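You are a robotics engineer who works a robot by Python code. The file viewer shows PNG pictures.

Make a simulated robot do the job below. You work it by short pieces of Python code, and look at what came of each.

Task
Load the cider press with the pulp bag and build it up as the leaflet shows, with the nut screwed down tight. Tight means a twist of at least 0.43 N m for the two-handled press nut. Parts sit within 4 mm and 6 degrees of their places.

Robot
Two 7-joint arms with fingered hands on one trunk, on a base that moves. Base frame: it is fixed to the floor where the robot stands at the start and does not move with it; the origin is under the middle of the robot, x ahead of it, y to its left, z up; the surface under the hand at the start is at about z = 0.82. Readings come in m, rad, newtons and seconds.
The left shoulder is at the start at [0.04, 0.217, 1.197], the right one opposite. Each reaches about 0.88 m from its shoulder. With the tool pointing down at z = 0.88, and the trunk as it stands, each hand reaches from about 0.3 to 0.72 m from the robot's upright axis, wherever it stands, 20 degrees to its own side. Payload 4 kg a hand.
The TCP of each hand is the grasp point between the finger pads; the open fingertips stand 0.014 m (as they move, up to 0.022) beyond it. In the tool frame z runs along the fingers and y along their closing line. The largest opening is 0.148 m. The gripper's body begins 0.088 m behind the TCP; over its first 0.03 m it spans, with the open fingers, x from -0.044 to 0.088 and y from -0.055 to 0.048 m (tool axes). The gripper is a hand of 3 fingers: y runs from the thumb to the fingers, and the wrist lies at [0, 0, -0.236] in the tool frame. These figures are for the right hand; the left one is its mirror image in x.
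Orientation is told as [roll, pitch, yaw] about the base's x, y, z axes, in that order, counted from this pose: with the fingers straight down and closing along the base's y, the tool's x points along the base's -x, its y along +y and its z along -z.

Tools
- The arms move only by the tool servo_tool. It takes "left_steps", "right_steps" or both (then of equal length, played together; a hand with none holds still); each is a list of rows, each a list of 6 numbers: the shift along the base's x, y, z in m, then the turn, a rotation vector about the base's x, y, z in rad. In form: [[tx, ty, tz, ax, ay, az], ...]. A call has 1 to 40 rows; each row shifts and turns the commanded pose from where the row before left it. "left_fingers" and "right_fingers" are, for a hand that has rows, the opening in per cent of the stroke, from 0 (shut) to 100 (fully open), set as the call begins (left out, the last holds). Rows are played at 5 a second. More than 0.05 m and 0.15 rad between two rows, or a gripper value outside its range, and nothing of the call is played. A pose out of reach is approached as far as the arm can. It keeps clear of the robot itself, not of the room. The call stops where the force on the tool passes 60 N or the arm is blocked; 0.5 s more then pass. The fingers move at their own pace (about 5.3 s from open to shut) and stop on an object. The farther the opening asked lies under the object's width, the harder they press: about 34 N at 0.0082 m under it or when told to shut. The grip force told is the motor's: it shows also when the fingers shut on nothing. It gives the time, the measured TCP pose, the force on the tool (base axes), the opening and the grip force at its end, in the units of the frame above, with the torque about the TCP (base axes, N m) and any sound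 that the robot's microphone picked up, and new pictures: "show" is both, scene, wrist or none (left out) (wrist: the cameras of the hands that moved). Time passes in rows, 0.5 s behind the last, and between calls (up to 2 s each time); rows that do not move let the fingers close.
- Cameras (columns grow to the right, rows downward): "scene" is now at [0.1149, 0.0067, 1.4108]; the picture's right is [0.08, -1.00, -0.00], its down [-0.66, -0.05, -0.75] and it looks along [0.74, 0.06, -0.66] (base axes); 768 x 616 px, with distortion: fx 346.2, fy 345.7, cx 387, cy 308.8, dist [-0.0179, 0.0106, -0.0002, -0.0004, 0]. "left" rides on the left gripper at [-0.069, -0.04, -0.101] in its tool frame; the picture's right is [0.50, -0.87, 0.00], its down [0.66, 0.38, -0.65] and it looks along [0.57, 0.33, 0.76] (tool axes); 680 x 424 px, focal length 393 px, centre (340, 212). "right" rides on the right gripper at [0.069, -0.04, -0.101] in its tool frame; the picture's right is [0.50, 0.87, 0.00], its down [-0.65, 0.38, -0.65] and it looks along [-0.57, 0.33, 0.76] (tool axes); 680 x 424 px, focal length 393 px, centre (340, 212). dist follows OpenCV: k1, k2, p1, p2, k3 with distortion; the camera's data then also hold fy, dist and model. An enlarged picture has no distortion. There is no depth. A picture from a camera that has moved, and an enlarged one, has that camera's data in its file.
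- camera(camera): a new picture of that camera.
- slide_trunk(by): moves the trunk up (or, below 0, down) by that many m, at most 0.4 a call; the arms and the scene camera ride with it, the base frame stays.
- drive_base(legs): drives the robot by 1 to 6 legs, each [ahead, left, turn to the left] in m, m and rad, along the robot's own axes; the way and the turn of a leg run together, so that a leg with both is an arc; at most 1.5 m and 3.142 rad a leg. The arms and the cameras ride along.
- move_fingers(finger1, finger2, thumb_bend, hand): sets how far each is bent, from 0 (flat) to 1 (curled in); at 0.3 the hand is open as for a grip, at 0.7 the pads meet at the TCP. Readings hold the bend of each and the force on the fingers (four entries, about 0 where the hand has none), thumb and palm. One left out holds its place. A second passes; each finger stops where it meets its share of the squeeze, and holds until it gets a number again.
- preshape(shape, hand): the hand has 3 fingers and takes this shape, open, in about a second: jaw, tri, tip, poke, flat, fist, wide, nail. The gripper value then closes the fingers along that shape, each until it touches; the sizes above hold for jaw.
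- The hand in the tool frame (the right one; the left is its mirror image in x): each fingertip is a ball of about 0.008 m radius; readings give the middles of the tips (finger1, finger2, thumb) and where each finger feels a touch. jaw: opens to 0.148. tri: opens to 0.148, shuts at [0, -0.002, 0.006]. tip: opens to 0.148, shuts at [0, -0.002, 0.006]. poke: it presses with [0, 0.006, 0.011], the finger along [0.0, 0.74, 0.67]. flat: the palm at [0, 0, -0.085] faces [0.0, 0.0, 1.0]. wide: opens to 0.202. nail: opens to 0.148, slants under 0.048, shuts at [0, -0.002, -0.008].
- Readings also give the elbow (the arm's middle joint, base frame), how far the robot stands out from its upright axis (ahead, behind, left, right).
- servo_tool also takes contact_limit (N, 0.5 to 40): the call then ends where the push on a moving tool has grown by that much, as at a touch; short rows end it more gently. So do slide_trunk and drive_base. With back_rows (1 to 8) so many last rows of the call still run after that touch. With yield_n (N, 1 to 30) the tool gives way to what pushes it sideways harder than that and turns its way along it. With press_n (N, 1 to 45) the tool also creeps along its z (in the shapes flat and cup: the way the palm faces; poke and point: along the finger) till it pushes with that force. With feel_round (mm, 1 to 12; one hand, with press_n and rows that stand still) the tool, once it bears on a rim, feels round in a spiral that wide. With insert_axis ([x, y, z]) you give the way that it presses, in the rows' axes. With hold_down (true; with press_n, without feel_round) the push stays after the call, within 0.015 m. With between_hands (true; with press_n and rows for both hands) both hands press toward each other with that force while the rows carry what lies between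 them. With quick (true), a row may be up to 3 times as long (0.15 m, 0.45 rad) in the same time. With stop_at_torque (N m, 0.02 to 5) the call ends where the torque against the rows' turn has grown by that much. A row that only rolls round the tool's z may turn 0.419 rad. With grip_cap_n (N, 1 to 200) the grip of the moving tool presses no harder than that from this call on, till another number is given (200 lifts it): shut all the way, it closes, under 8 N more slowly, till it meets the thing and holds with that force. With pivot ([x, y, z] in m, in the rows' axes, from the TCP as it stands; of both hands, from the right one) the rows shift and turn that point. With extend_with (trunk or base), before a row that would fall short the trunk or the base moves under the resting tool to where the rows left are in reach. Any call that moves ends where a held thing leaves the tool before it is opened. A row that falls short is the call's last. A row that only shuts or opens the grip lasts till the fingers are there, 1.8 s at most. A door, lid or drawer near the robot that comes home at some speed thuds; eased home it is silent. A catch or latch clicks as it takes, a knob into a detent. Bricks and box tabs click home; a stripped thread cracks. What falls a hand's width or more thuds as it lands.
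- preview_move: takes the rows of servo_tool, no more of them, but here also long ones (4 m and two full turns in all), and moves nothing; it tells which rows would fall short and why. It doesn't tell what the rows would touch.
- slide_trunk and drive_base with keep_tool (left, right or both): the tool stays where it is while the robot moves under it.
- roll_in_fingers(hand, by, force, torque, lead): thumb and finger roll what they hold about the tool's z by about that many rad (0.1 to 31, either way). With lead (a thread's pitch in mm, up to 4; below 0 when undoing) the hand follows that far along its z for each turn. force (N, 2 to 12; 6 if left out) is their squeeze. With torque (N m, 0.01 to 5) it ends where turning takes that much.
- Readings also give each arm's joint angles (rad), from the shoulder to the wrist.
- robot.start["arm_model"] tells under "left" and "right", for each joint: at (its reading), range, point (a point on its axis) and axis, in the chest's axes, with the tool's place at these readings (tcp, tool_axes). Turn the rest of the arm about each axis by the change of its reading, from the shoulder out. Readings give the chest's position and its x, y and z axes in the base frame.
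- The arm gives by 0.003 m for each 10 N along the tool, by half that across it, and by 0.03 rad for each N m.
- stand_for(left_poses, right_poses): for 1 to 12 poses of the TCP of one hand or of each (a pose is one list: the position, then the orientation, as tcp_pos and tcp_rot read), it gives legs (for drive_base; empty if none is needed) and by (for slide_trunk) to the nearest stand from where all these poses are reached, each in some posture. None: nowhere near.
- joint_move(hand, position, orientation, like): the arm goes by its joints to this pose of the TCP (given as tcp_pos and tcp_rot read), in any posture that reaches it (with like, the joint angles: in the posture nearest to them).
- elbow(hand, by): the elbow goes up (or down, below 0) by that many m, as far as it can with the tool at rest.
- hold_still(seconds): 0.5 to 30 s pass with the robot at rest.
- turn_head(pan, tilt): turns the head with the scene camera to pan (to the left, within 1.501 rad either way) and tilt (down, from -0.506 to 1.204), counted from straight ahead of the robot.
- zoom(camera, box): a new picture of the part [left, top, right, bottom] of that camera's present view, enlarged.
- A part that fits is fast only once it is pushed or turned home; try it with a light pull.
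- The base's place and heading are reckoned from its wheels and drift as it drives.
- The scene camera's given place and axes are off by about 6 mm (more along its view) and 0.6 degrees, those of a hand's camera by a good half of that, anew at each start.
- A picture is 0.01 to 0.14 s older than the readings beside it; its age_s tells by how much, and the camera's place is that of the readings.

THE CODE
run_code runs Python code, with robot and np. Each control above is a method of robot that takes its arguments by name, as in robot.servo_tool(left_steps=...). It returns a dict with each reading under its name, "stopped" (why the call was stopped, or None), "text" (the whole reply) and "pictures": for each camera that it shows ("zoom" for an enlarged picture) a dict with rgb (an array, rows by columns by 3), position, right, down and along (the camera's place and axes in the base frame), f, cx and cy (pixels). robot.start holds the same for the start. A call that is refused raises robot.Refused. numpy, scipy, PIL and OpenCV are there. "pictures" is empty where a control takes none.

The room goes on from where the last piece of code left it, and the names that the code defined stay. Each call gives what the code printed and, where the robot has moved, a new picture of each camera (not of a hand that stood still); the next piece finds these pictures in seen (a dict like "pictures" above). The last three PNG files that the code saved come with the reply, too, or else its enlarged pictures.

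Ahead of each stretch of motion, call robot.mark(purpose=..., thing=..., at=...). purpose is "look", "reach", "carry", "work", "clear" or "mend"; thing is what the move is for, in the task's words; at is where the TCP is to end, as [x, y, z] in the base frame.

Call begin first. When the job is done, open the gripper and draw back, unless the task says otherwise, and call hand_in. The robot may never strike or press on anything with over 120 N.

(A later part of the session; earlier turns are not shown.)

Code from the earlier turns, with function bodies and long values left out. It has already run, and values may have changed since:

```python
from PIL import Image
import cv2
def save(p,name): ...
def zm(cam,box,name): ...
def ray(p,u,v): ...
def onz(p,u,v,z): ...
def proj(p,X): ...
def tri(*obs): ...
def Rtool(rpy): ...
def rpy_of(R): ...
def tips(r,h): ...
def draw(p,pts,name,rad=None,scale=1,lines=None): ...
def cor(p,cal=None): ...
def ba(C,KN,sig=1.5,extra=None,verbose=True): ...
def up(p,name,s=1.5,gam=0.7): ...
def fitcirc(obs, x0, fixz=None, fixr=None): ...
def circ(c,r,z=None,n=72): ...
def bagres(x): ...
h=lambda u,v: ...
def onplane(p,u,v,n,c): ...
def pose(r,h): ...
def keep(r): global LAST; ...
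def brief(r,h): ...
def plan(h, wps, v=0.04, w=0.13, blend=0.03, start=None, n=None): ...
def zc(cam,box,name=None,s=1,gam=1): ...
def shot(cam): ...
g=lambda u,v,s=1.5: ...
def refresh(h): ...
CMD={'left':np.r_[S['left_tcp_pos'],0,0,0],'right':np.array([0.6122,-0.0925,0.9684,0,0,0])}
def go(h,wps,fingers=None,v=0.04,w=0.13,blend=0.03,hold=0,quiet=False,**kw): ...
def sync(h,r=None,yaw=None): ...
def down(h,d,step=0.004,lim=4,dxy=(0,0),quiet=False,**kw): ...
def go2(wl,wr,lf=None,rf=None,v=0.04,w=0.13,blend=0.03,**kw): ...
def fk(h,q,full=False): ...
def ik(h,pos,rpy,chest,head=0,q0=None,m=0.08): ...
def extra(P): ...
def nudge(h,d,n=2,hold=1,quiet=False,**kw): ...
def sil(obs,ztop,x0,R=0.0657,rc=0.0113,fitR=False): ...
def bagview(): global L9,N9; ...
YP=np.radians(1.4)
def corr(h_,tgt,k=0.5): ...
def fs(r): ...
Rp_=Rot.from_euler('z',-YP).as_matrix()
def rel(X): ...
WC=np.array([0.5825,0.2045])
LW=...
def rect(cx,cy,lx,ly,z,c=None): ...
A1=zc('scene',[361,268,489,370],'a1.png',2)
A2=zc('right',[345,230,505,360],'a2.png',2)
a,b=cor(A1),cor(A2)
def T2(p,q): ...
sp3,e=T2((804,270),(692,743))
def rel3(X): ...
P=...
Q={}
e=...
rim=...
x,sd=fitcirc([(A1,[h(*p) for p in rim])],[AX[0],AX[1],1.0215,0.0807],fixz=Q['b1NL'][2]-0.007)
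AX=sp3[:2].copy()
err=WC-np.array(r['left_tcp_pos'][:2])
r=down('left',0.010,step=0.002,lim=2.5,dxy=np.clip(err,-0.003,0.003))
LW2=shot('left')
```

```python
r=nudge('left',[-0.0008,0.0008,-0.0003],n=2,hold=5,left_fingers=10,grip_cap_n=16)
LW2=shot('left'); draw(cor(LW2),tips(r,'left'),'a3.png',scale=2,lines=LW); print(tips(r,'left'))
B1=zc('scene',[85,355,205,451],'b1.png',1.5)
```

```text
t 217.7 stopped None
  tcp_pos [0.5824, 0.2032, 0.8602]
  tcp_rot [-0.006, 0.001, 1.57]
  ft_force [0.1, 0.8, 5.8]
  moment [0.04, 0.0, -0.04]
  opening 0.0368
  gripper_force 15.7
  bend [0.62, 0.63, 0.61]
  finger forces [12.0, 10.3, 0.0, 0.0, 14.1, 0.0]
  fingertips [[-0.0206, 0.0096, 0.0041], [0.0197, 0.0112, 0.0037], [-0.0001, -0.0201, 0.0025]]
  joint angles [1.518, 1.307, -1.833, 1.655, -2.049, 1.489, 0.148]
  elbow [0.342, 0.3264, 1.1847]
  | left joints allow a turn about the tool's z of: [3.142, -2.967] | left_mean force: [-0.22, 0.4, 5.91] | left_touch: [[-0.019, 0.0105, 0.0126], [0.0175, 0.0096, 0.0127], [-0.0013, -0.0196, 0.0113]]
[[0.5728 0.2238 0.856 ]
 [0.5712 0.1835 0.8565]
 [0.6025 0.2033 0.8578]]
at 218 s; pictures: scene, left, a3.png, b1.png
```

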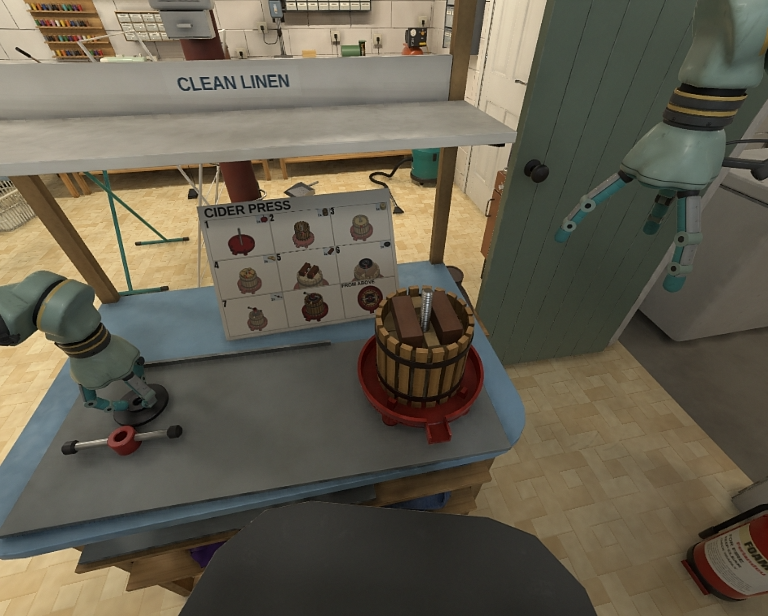

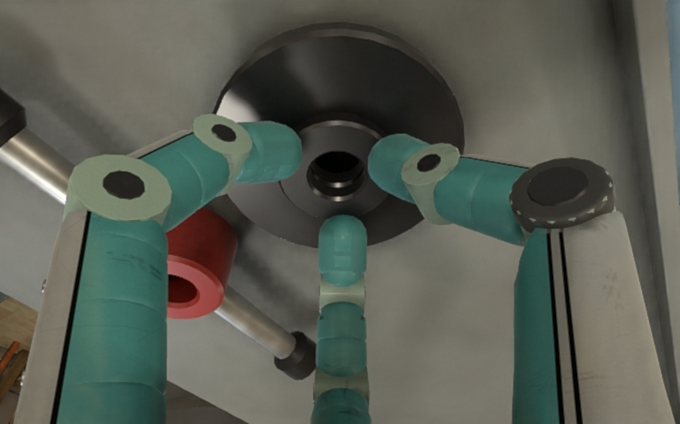

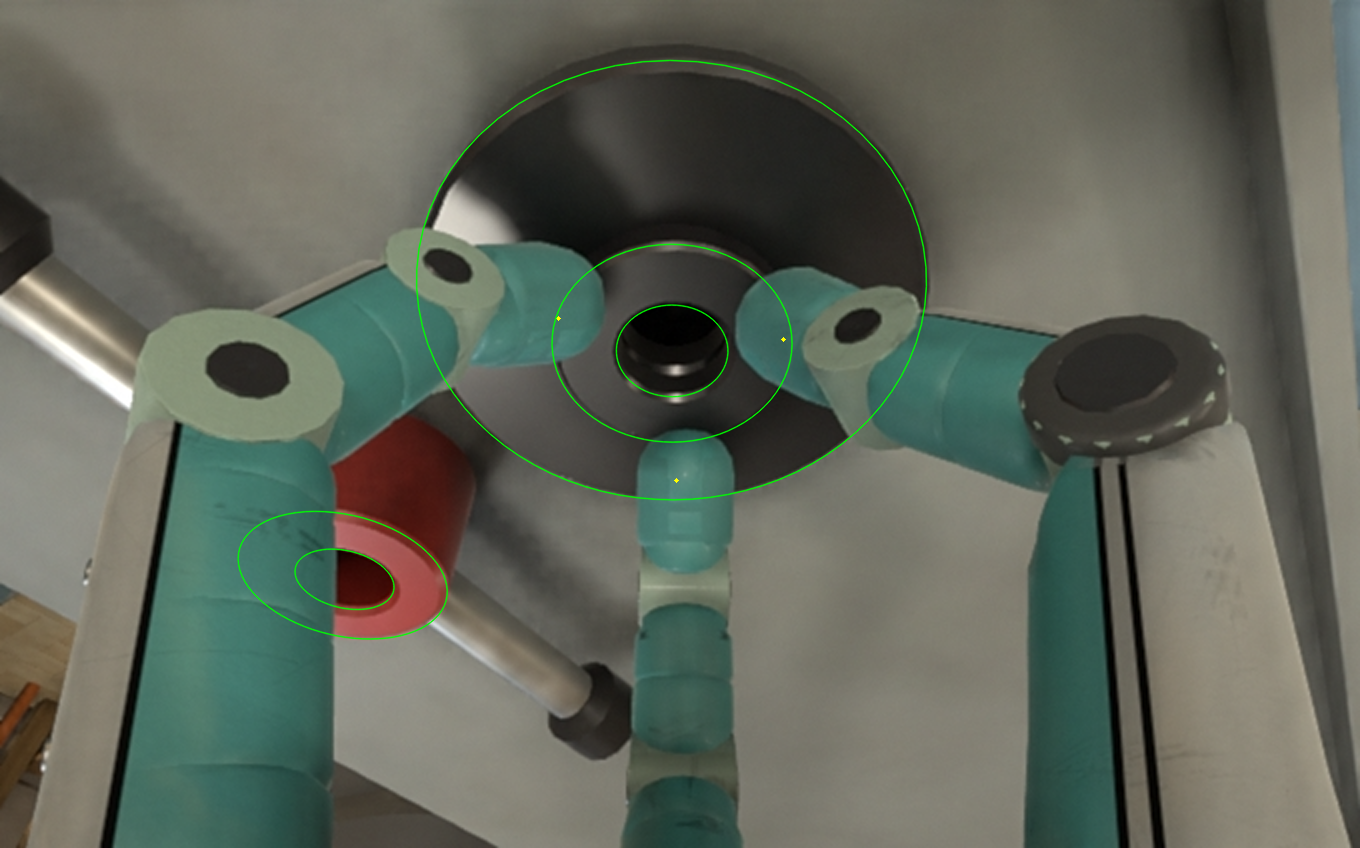

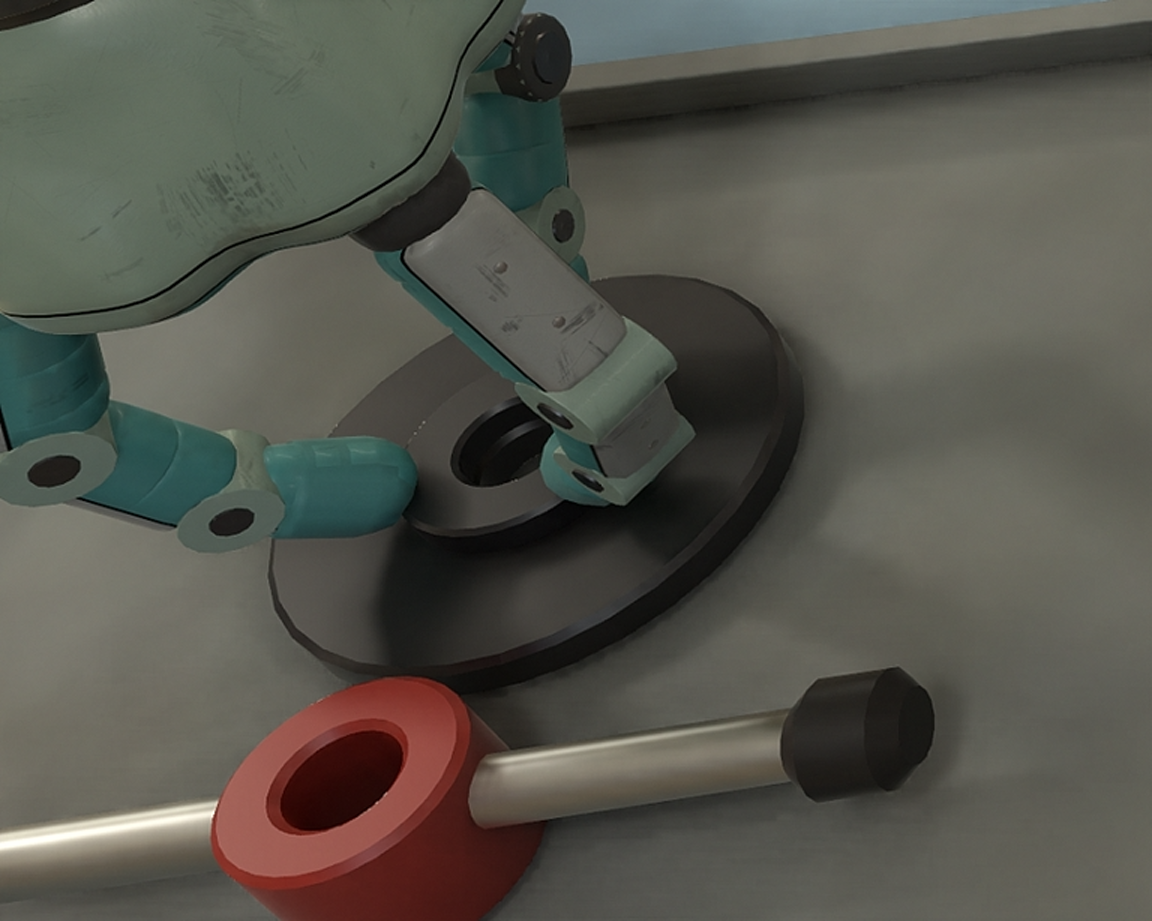

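```python
B1=zc('scene',[100,380,165,432],'b1.png',1.5,0.7)
B2=zc('left',[230,90,450,260],'b2.png',2,0.7)
B3=zc('right',[440,335,520,395],'b3.png',2,0.7)
print(r['text'])
```

```text
t: 217.7
left_tcp_pos: [0.5824, 0.2032, 0.8602]
left_tcp_rot: [-0.006, 0.001, 1.57]
left_ft_force: [0.1, 0.8, 5.8]
left_mean force: [-0.22, 0.4, 5.91]
left_moment: [0.04, 0.0, -0.04]
left_opening: 0.0368
left_gripper_force: 15.7
left_shape: wide
left_bend: [0.62, 0.63, 0.61]
left_finger forces: [12.0, 10.3, 0.0, 0.0, 14.1, 0.0]
left_fingertips: [[-0.0206, 0.0096, 0.0041], [0.0197, 0.0112, 0.0037], [-0.0001, -0.0201, 0.0025]]
left_touch: [[-0.019, 0.0105, 0.0126], [0.0175, 0.0096, 0.0127], [-0.0013, -0.0196, 0.0113]]
left_joint angles: [1.518, 1.307, -1.833, 1.655, -2.049, 1.489, 0.148]
left_elbow: [0.342, 0.3264, 1.1847]
right_tcp_pos: [0.5103, -0.5866, 1.1681]
right_tcp_rot: [0.002, 0.004, 0.546]
right_ft_force: [-0.6, 0.1, 0.1]
right_mean force: [0.09, -0.33, -0.01]
right_moment: [0.0, -0.01, -0.01]
right_opening: 0.1475
right_gripper_force: 0.1
right_shape: jaw
right_bend: [0.3, 0.3, 0.3]
right_finger forces: [0.0, 0.0, 0.0, 0.0, 0.0, 0.0]
right_fingertips: [[0.0712, 0.0413, 0.006], [-0.0704, 0.0411, 0.0057], [-0.0005, -0.0819, 0.0059]]
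right_joint angles: [2.119, 0.712, -1.826, 1.393, -1.958, 2.189, 0.695]
right_elbow: [0.2471, -0.6751, 1.3432]
left joints allow a turn about the tool's z of: [3.142, -2.967]
trunk travel left (down, up): [-0.369, 0.137]
robot x, y, heading: [0.0562, -0.188, -0.219]
stands out: [0.6, 0.276, 0.626, 0.508]
chest position: [0.0607, -0.1883, 1.1965]
chest axes: [[0.9754, -0.2206, -0.0035], [0.2206, 0.9754, -0.0003], [0.0035, -0.0005, 1.0]]
head pan, tilt: [0.08, 0.723]
at 218 s; pictures: b1.png, b2.png, b3.png
```

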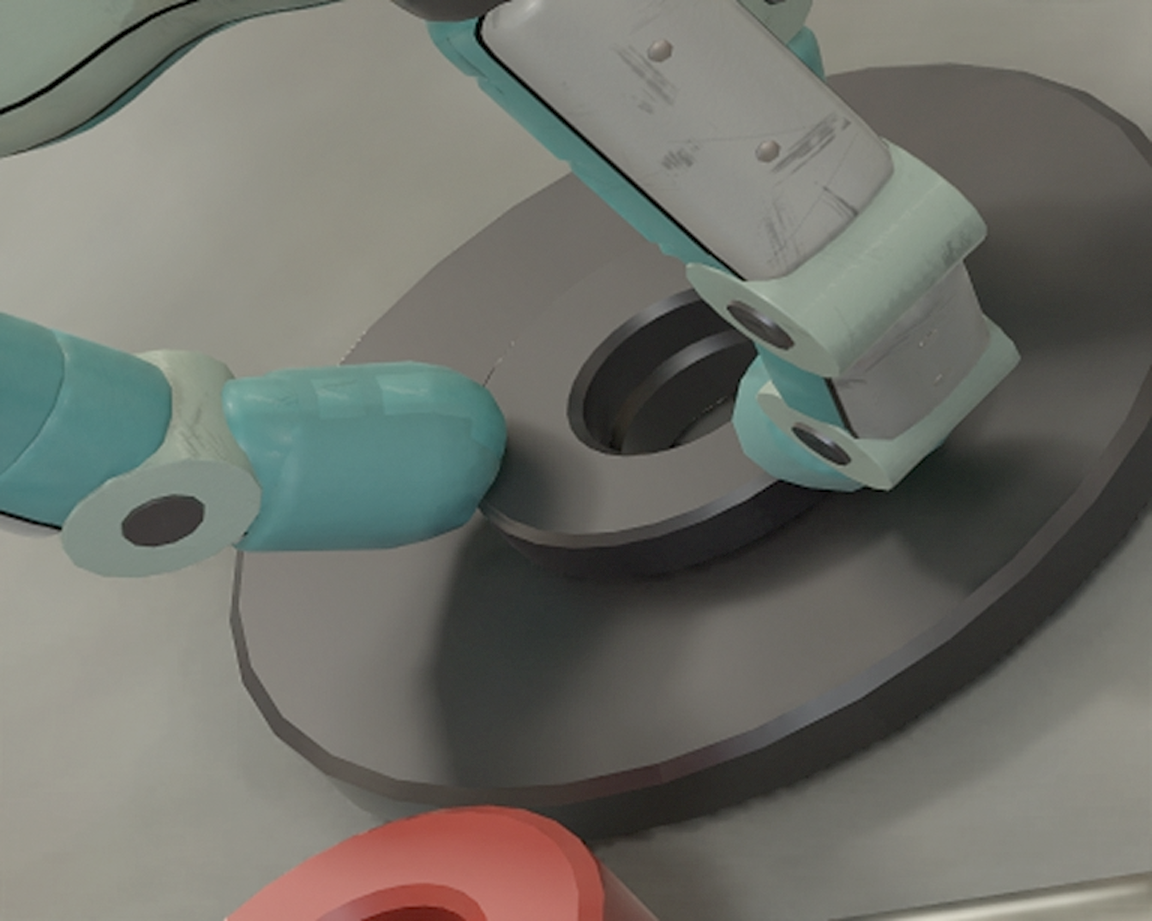

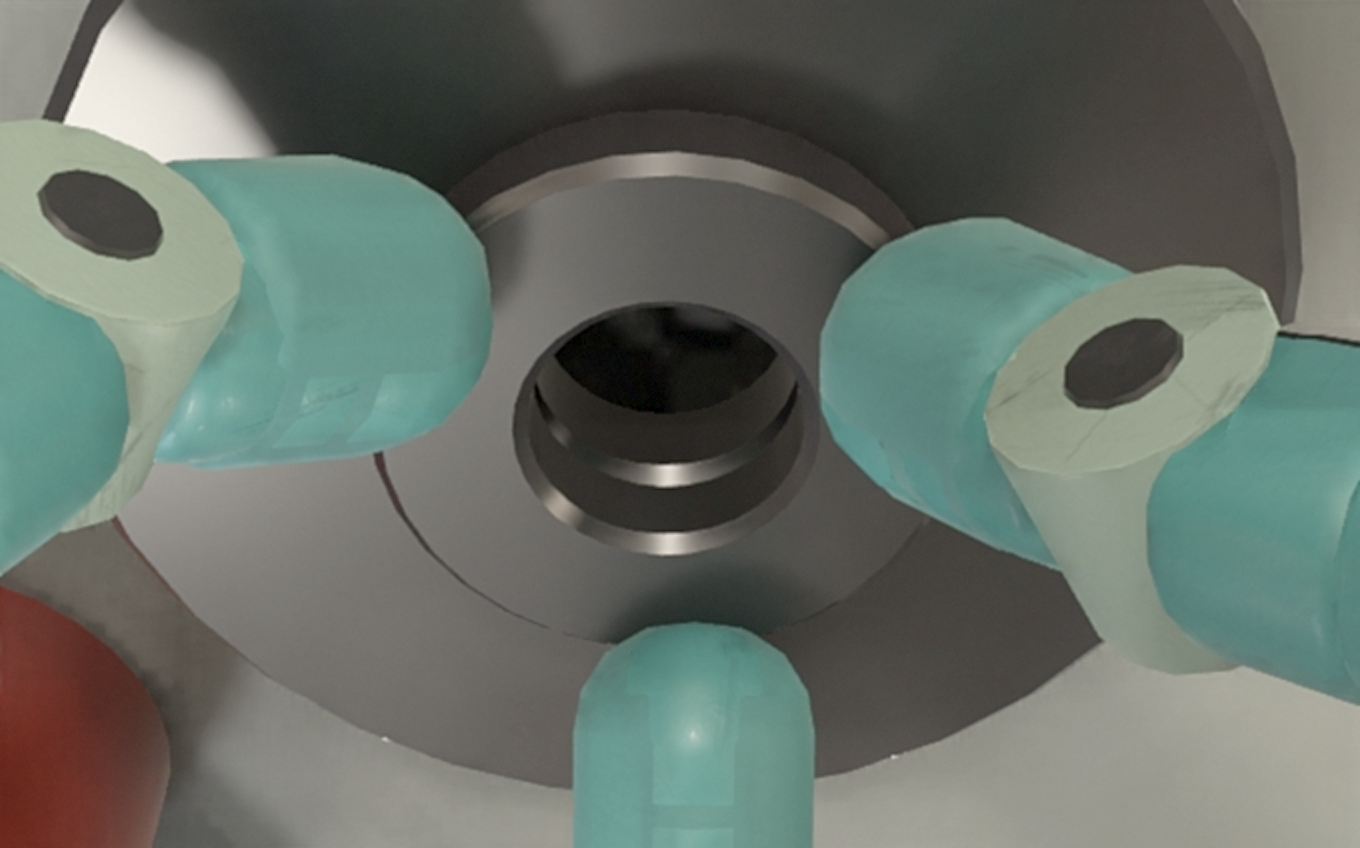

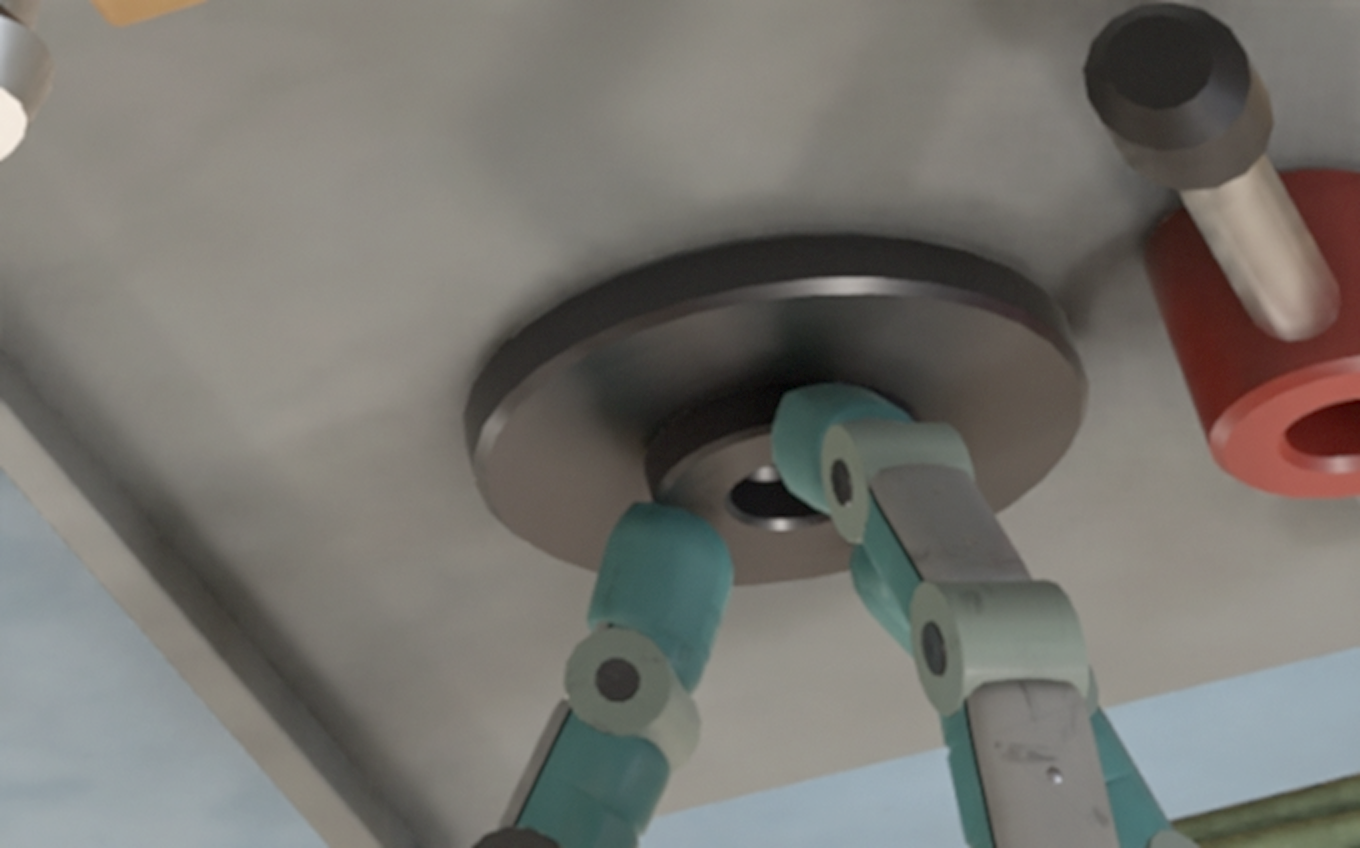

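```python
robot.mark(purpose='mend',thing='washer',at=[WC[0],WC[1],0.848])
rows=[[0,0,0.001,0,0,0]]*2+[[0]*6]*9+[[0,0.0005,-0.002,0,0,0],[0,0.0005,-0.004,0,0,0],[0,0,-0.002,0,0,0]]
r=keep(robot.servo_tool(left_steps=rows,left_fingers=52)); CMD['left']+=np.sum(rows,0); brief(r,'left')
if not r['stopped'] and r['left_opening']>0.1:
    r=keep(robot.servo_tool(left_steps=[[0]*6]*4,press_n=4)); brief(r,'left')
print(tips(r,'left'))
LW2=shot('left'); draw(cor(LW2),tips(r,'left'),'a3.png',scale=2,lines=LW)
B1=zc('scene',[85,365,185,445],'b1.png',1.5,0.7)
```

```text
t 221.0 stopped None
  tcp_pos [0.582, 0.2056, 0.8496]
  tcp_rot [-0.001, -0.001, 1.57]
  ft_force [0.5, -0.2, 0.7]
  moment [-0.02, -0.03, 0.01]
  opening 0.1051
  gripper_force 0.1
  bend [0.41, 0.41, 0.42]
  finger forces [0.0, 0.0, 0.0, 0.0, 0.0, 0.0]
  fingertips [[-0.0529, 0.0293, 0.0061], [0.0532, 0.0304, 0.0064], [0.0, -0.061, 0.0062]]
  joint angles [1.496, 1.302, -1.834, 1.642, -2.042, 1.464, 0.152]
  elbow [0.3405, 0.3231, 1.1805]
  | left joints allow a turn about the tool's z of: [3.142, -2.793]
t 222.1 stopped None
  tcp_pos [0.582, 0.2054, 0.8472]
  tcp_rot [-0.001, 0.0, 1.57]
  ft_force [0.5, -0.6, 4.4]
  moment [-0.05, 0.08, 0.05]
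  opening 0.1053
  gripper_force 0.1
  bend [0.41, 0.41, 0.42]
  finger forces [1.8, 2.4, 0.0, 0.0, 0.0, 0.0]
  fingertips [[-0.0529, 0.0293, 0.0061], [0.0532, 0.0304, 0.0064], [0.0, -0.061, 0.0062]]
  joint angles [1.485, 1.3, -1.833, 1.637, -2.037, 1.45, 0.154]
  elbow [0.3404, 0.3246, 1.1812]
  | left joints allow a turn about the tool's z of: [3.142, -2.793] | left_mean force: [0.3, 0.11, 1.08] | left_touch: [[-0.055, 0.0332, 0.0148], [0.0545, 0.033, 0.0147], -]
[[0.5527 0.2583 0.8411]
 [0.5516 0.1522 0.8408]
 [0.643  0.2054 0.8411]]
at 222 s; pictures: scene, left, a3.png, b1.png
```

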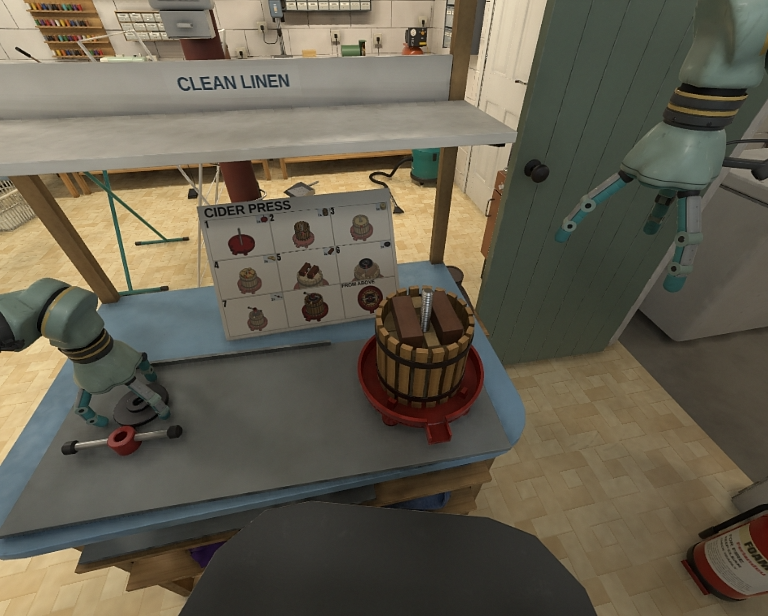

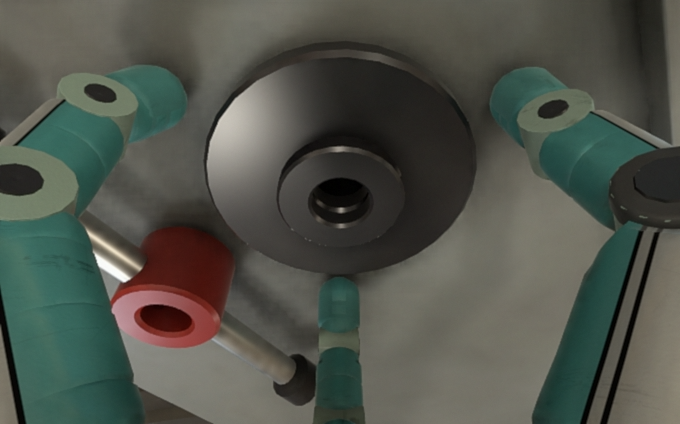

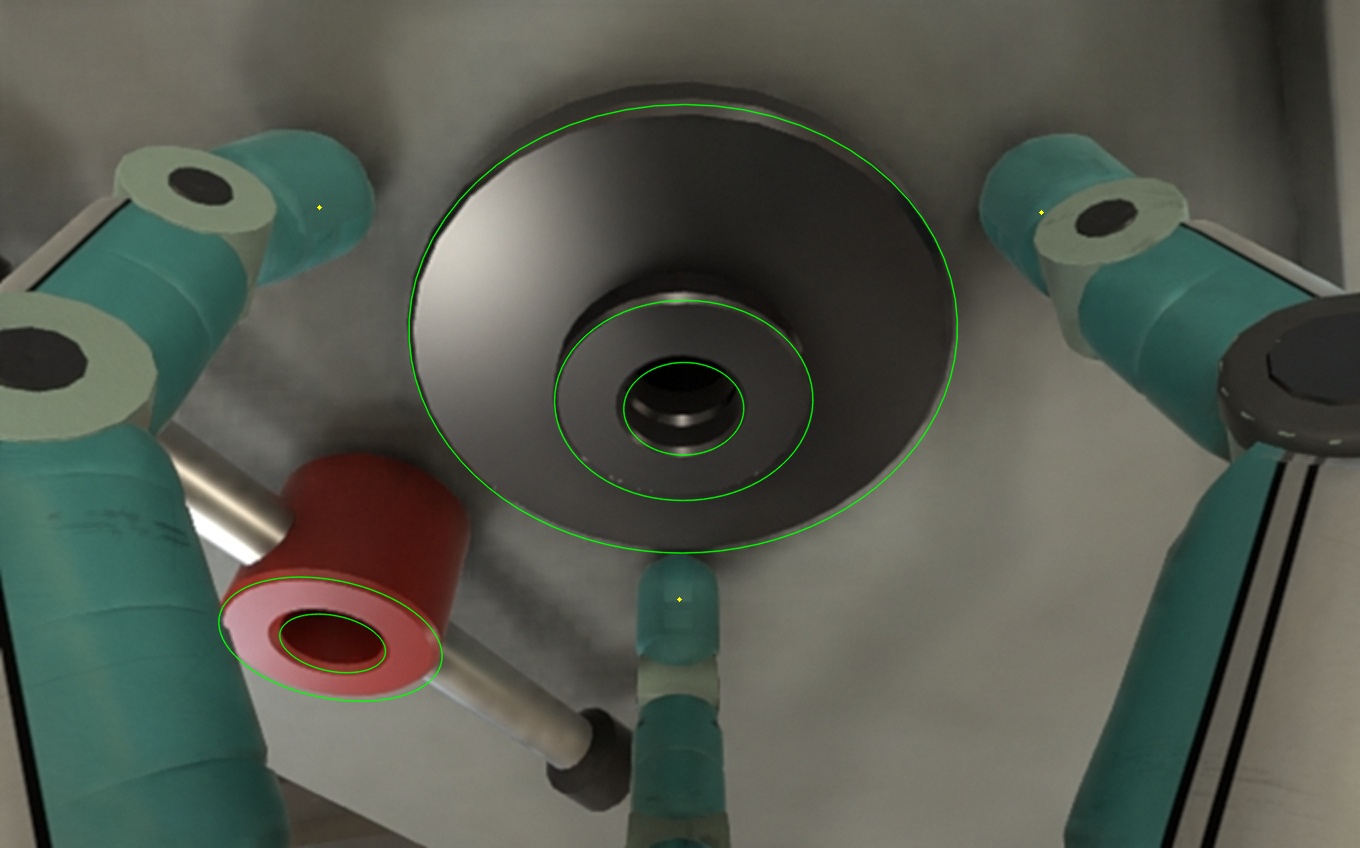

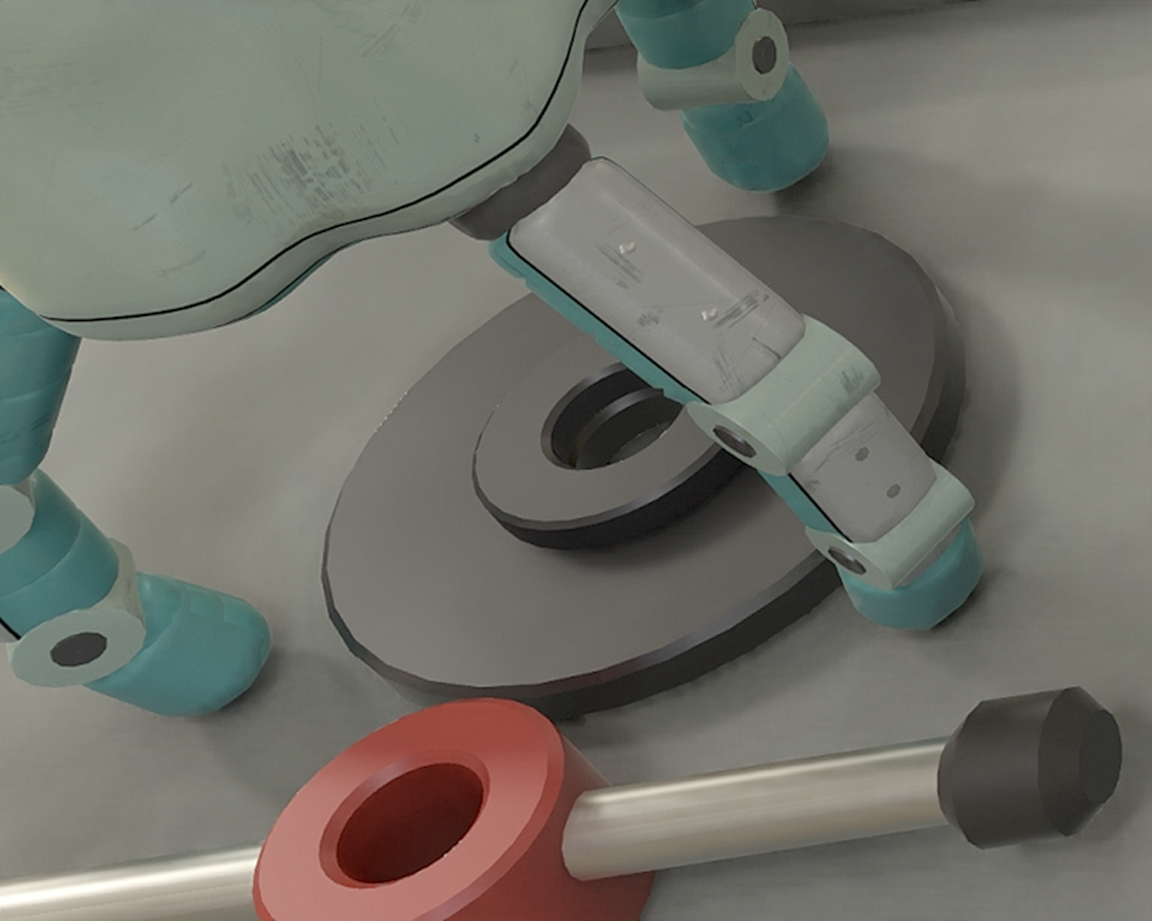

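```python
r=keep(robot.servo_tool(left_steps=[[0]*6]*6,press_n=3,left_fingers=35,grip_cap_n=8)); brief(r,'left')
print(tips(r,'left'))
LW2=shot('left'); draw(cor(LW2),tips(r,'left'),'a3.png',scale=2,lines=LW)
B1=zc('scene',[85,365,185,445],'b1.png',1.5,0.7)
```

```text
t 223.4 stopped stopped in row 1 (left hand): the held thing left the tool; the commanded pose is now the measured one
  tcp_pos [0.5797, 0.2048, 0.8464]
  tcp_rot [0.004, 0.001, 1.57]
  ft_force [-0.7, 0.1, 1.5]
  moment [0.04, 0.09, -0.06]
  opening 0.0865
  gripper_force 7.6
  bend [0.47, 0.46, 0.46]
  finger forces [8.3, 8.0, 0.0, 0.0, 5.7, 0.1]
  fingertips [[-0.044, 0.0242, 0.0064], [0.0445, 0.0245, 0.0057], [0.001, -0.0525, 0.0066]]
  joint angles [1.487, 1.297, -1.834, 1.635, -2.037, 1.459, 0.15]
  elbow [0.3397, 0.3217, 1.1776]
  | left joints allow a turn about the tool's z of: [3.142, -2.967] | stopped in row 1 (left hand): the held thing left the tool; the commanded pose is now the measured one | left_touch: [[-0.0389, 0.0233, 0.0084], [0.0406, 0.0221, 0.0066], [-0.0013, -0.0459, 0.0057]]
[[0.5555 0.2488 0.8401]
 [0.5551 0.1603 0.8408]
 [0.6322 0.2038 0.8396]]
at 223 s; pictures: scene, left, a3.png, b1.png
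```

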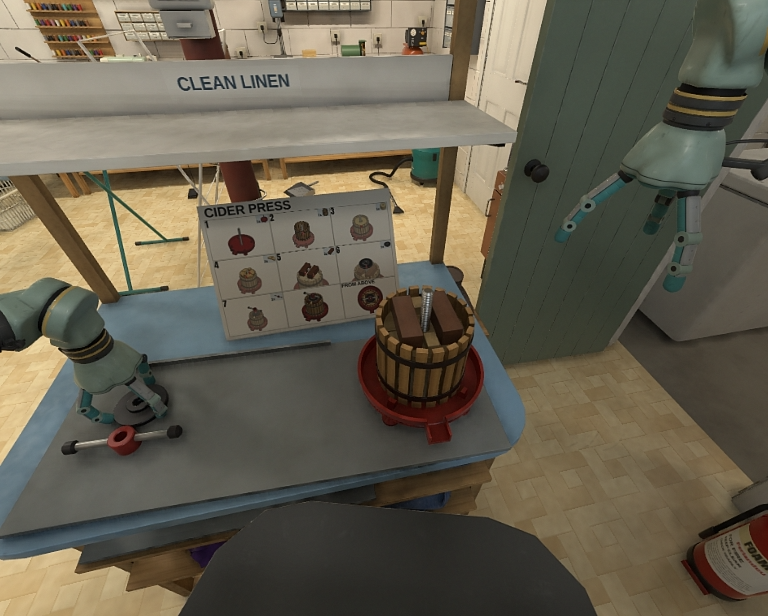

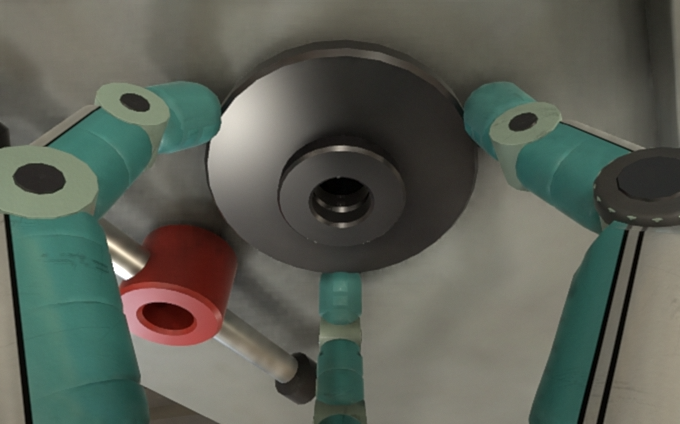

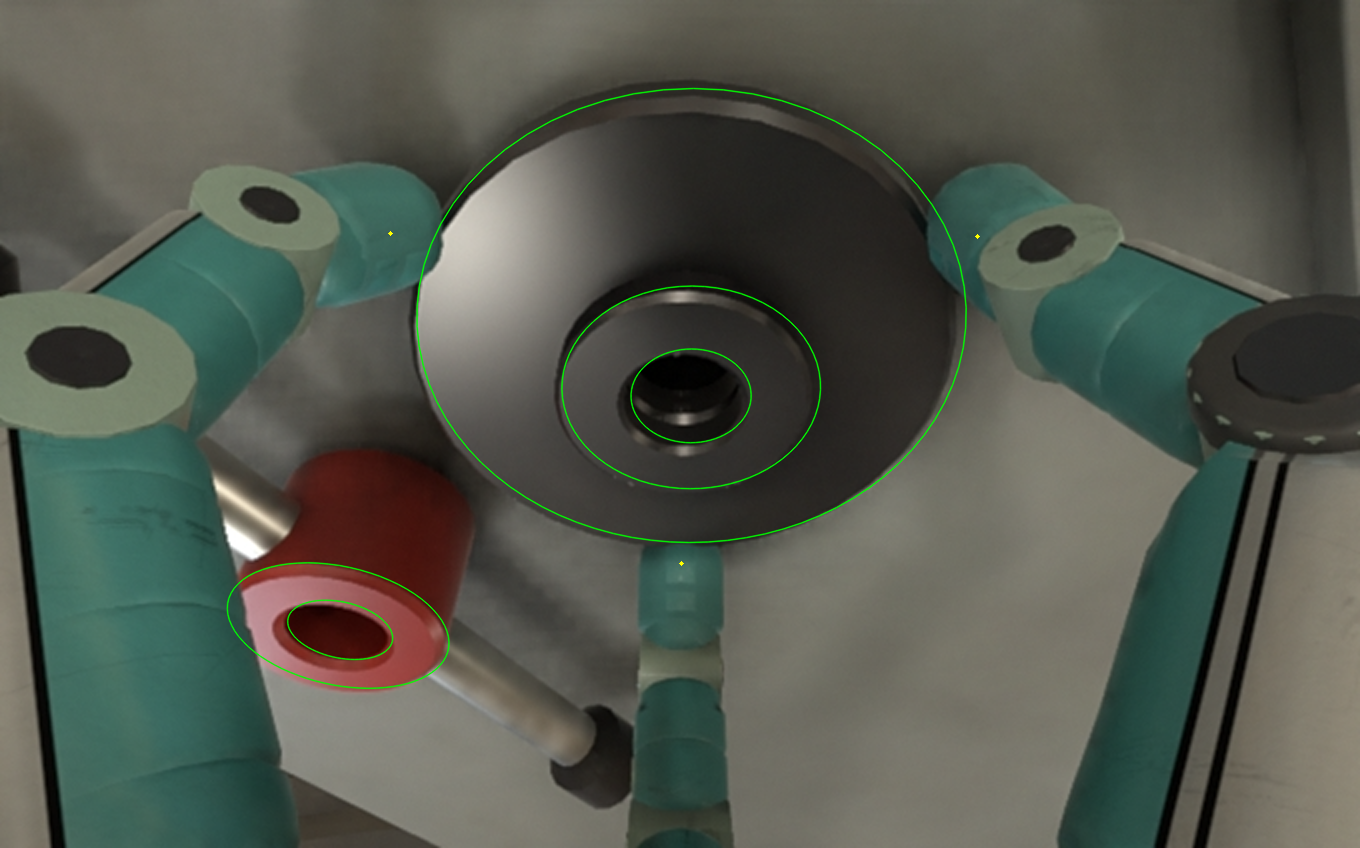

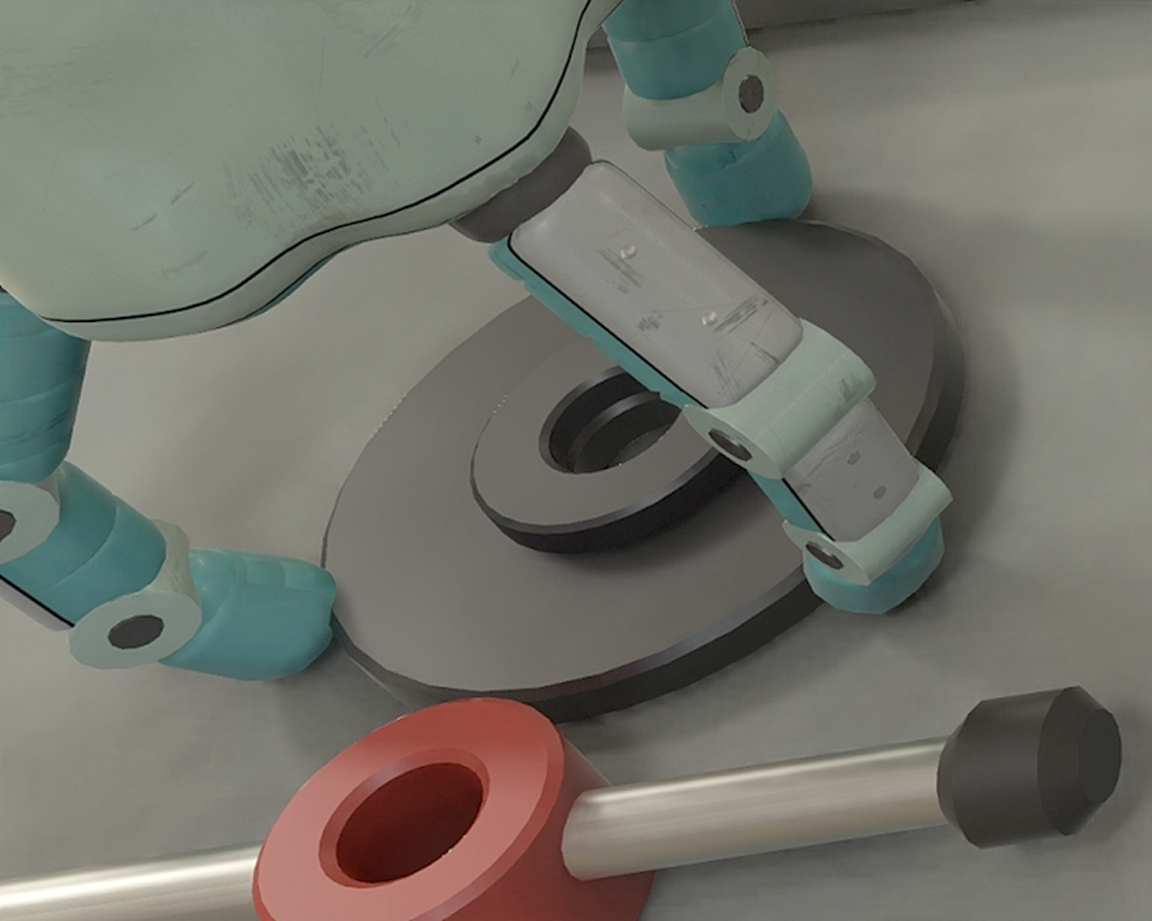

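```python
sync('left')
robot.mark(purpose='carry',thing='washer',at=[AX[0],AX[1],1.044])
rows=[[0,0,d,0,0,0] for d in (0.002,0.004,0.006,0.008,0.008)]
r=keep(robot.servo_tool(left_steps=rows,grip_cap_n=10)); CMD['left']+=np.sum(rows,0); brief(r,'left')
LW3=shot('left'); up(LW3,'a3.png',2,1)
B1=zc('scene',[75,355,185,445],'b1.png',1.5,0.7)
```

```text
t 224.9 stopped stopped in row 5 (left hand): the held thing left the tool; the commanded pose is now the measured one
  tcp_pos [0.5815, 0.2049, 0.8712]
  tcp_rot [0.001, 0.003, 1.571]
  ft_force [-0.3, 0.2, 0.4]
  moment [-0.01, -0.02, 0.02]
  opening 0.0705
  gripper_force 0.0
  bend [0.51, 0.51, 0.51]
  finger forces [0.1, 0.0, 0.0, 0.0, 0.0, 0.0]
  fingertips [[-0.0368, 0.0219, 0.0053], [0.0368, 0.0212, 0.0064], [0.0003, -0.043, 0.0056]]
  joint angles [1.541, 1.314, -1.819, 1.66, -2.054, 1.538, 0.122]
  elbow [0.3363, 0.3246, 1.1882]
  | left joints allow a turn about the tool's z of: [3.142, -2.967] | stopped in row 5 (left hand): the held thing left the tool; the commanded pose is now the measured one
at 225 s; pictures: scene, left, a3.png, b1.png
```

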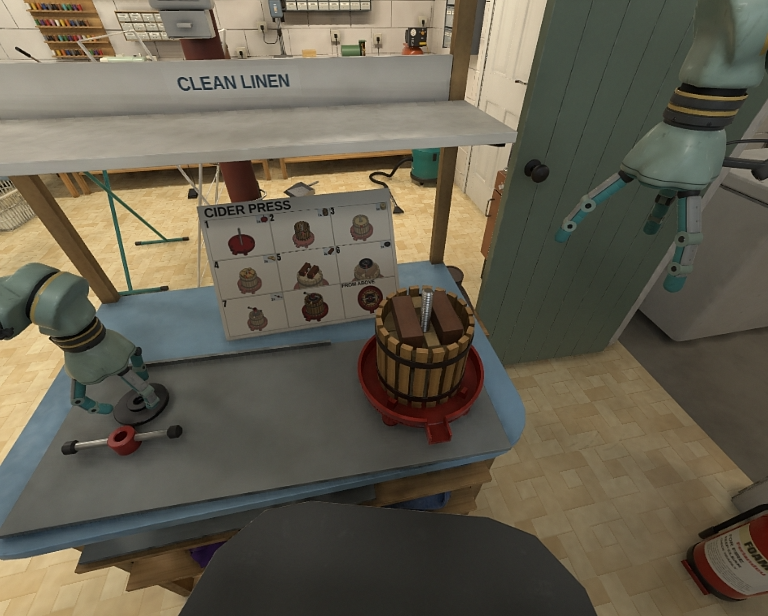

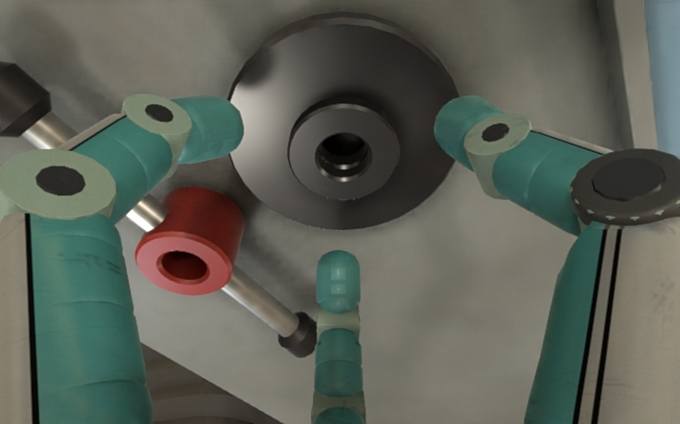

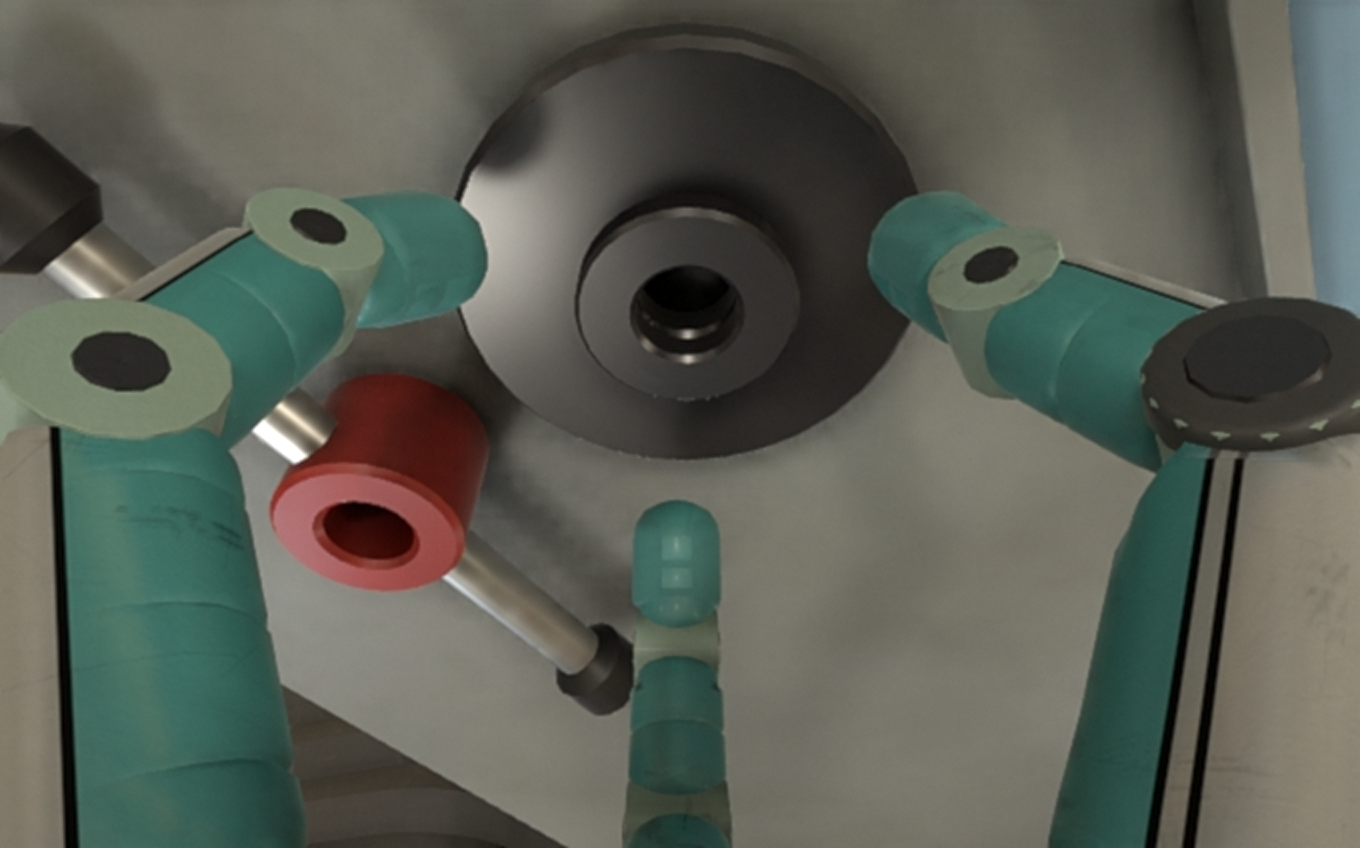

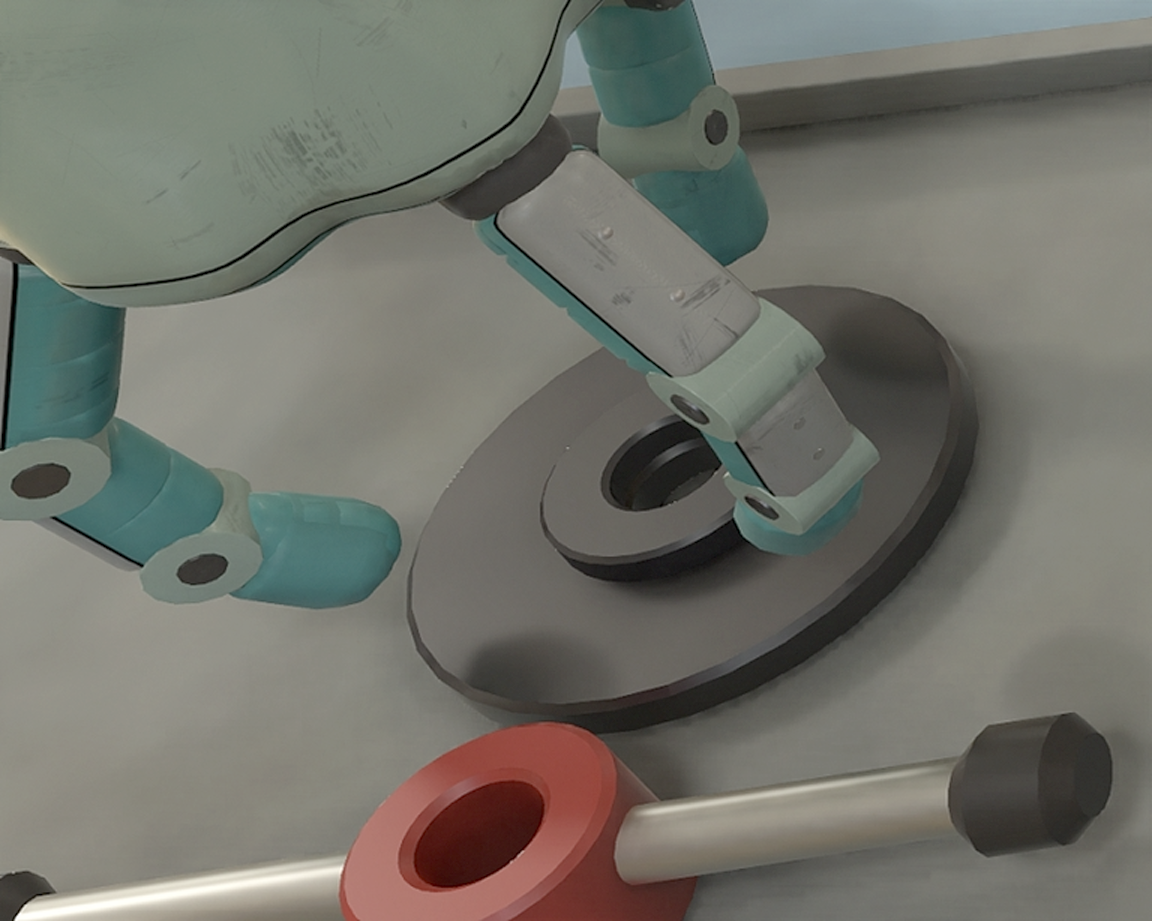

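```python
sync('left')
tp=tips(r,'left'); print(tp)
def prof(cam,c,az,name,half=0.035,w=26):
    s=shot(cam); uv=proj(cor(s),np.array([c]))[0]
    p=zc(cam,[uv[0]-w*1.3,uv[1]-w,uv[0]+w*1.3,uv[1]+w]); q=cor(p)
    e=np.array([np.cos(az),np.sin(az),0]); n=1000
    U,V=np.meshgrid(np.linspace(-half,half,n),np.linspace(half,-half,n))
    X=c+U[...,None]*e+V[...,None]*np.array([0,0,1.])
    m=proj(q,X.reshape(-1,3)).reshape(n,n,2).astype(np.float32)
    im=cv2.remap(p['rgb'],m[...,0],m[...,1],cv2.INTER_CUBIC); im=np.ascontiguousarray((255*(im/255.)**0.7).astype(np.uint8))
    cv2.circle(im,(n//2,n//2),int(0.008/half*n/2),(255,255,0),1)
    Image.fromarray(im).save(name); return p
prof('right',tp[2],0,'p1.png'); prof('scene',tp[0],np.radians(120),'p2.png')
# right hand's own finger seen by the scene camera
B2=zc('scene',[535,195,615,255],'p3.png',1.5,0.7)
```

```text
[[0.5596 0.2417 0.8658]
 [0.5603 0.1681 0.8649]
 [0.6245 0.2046 0.8656]]
at 225 s; pictures: p1.png, p2.png, p3.png
```

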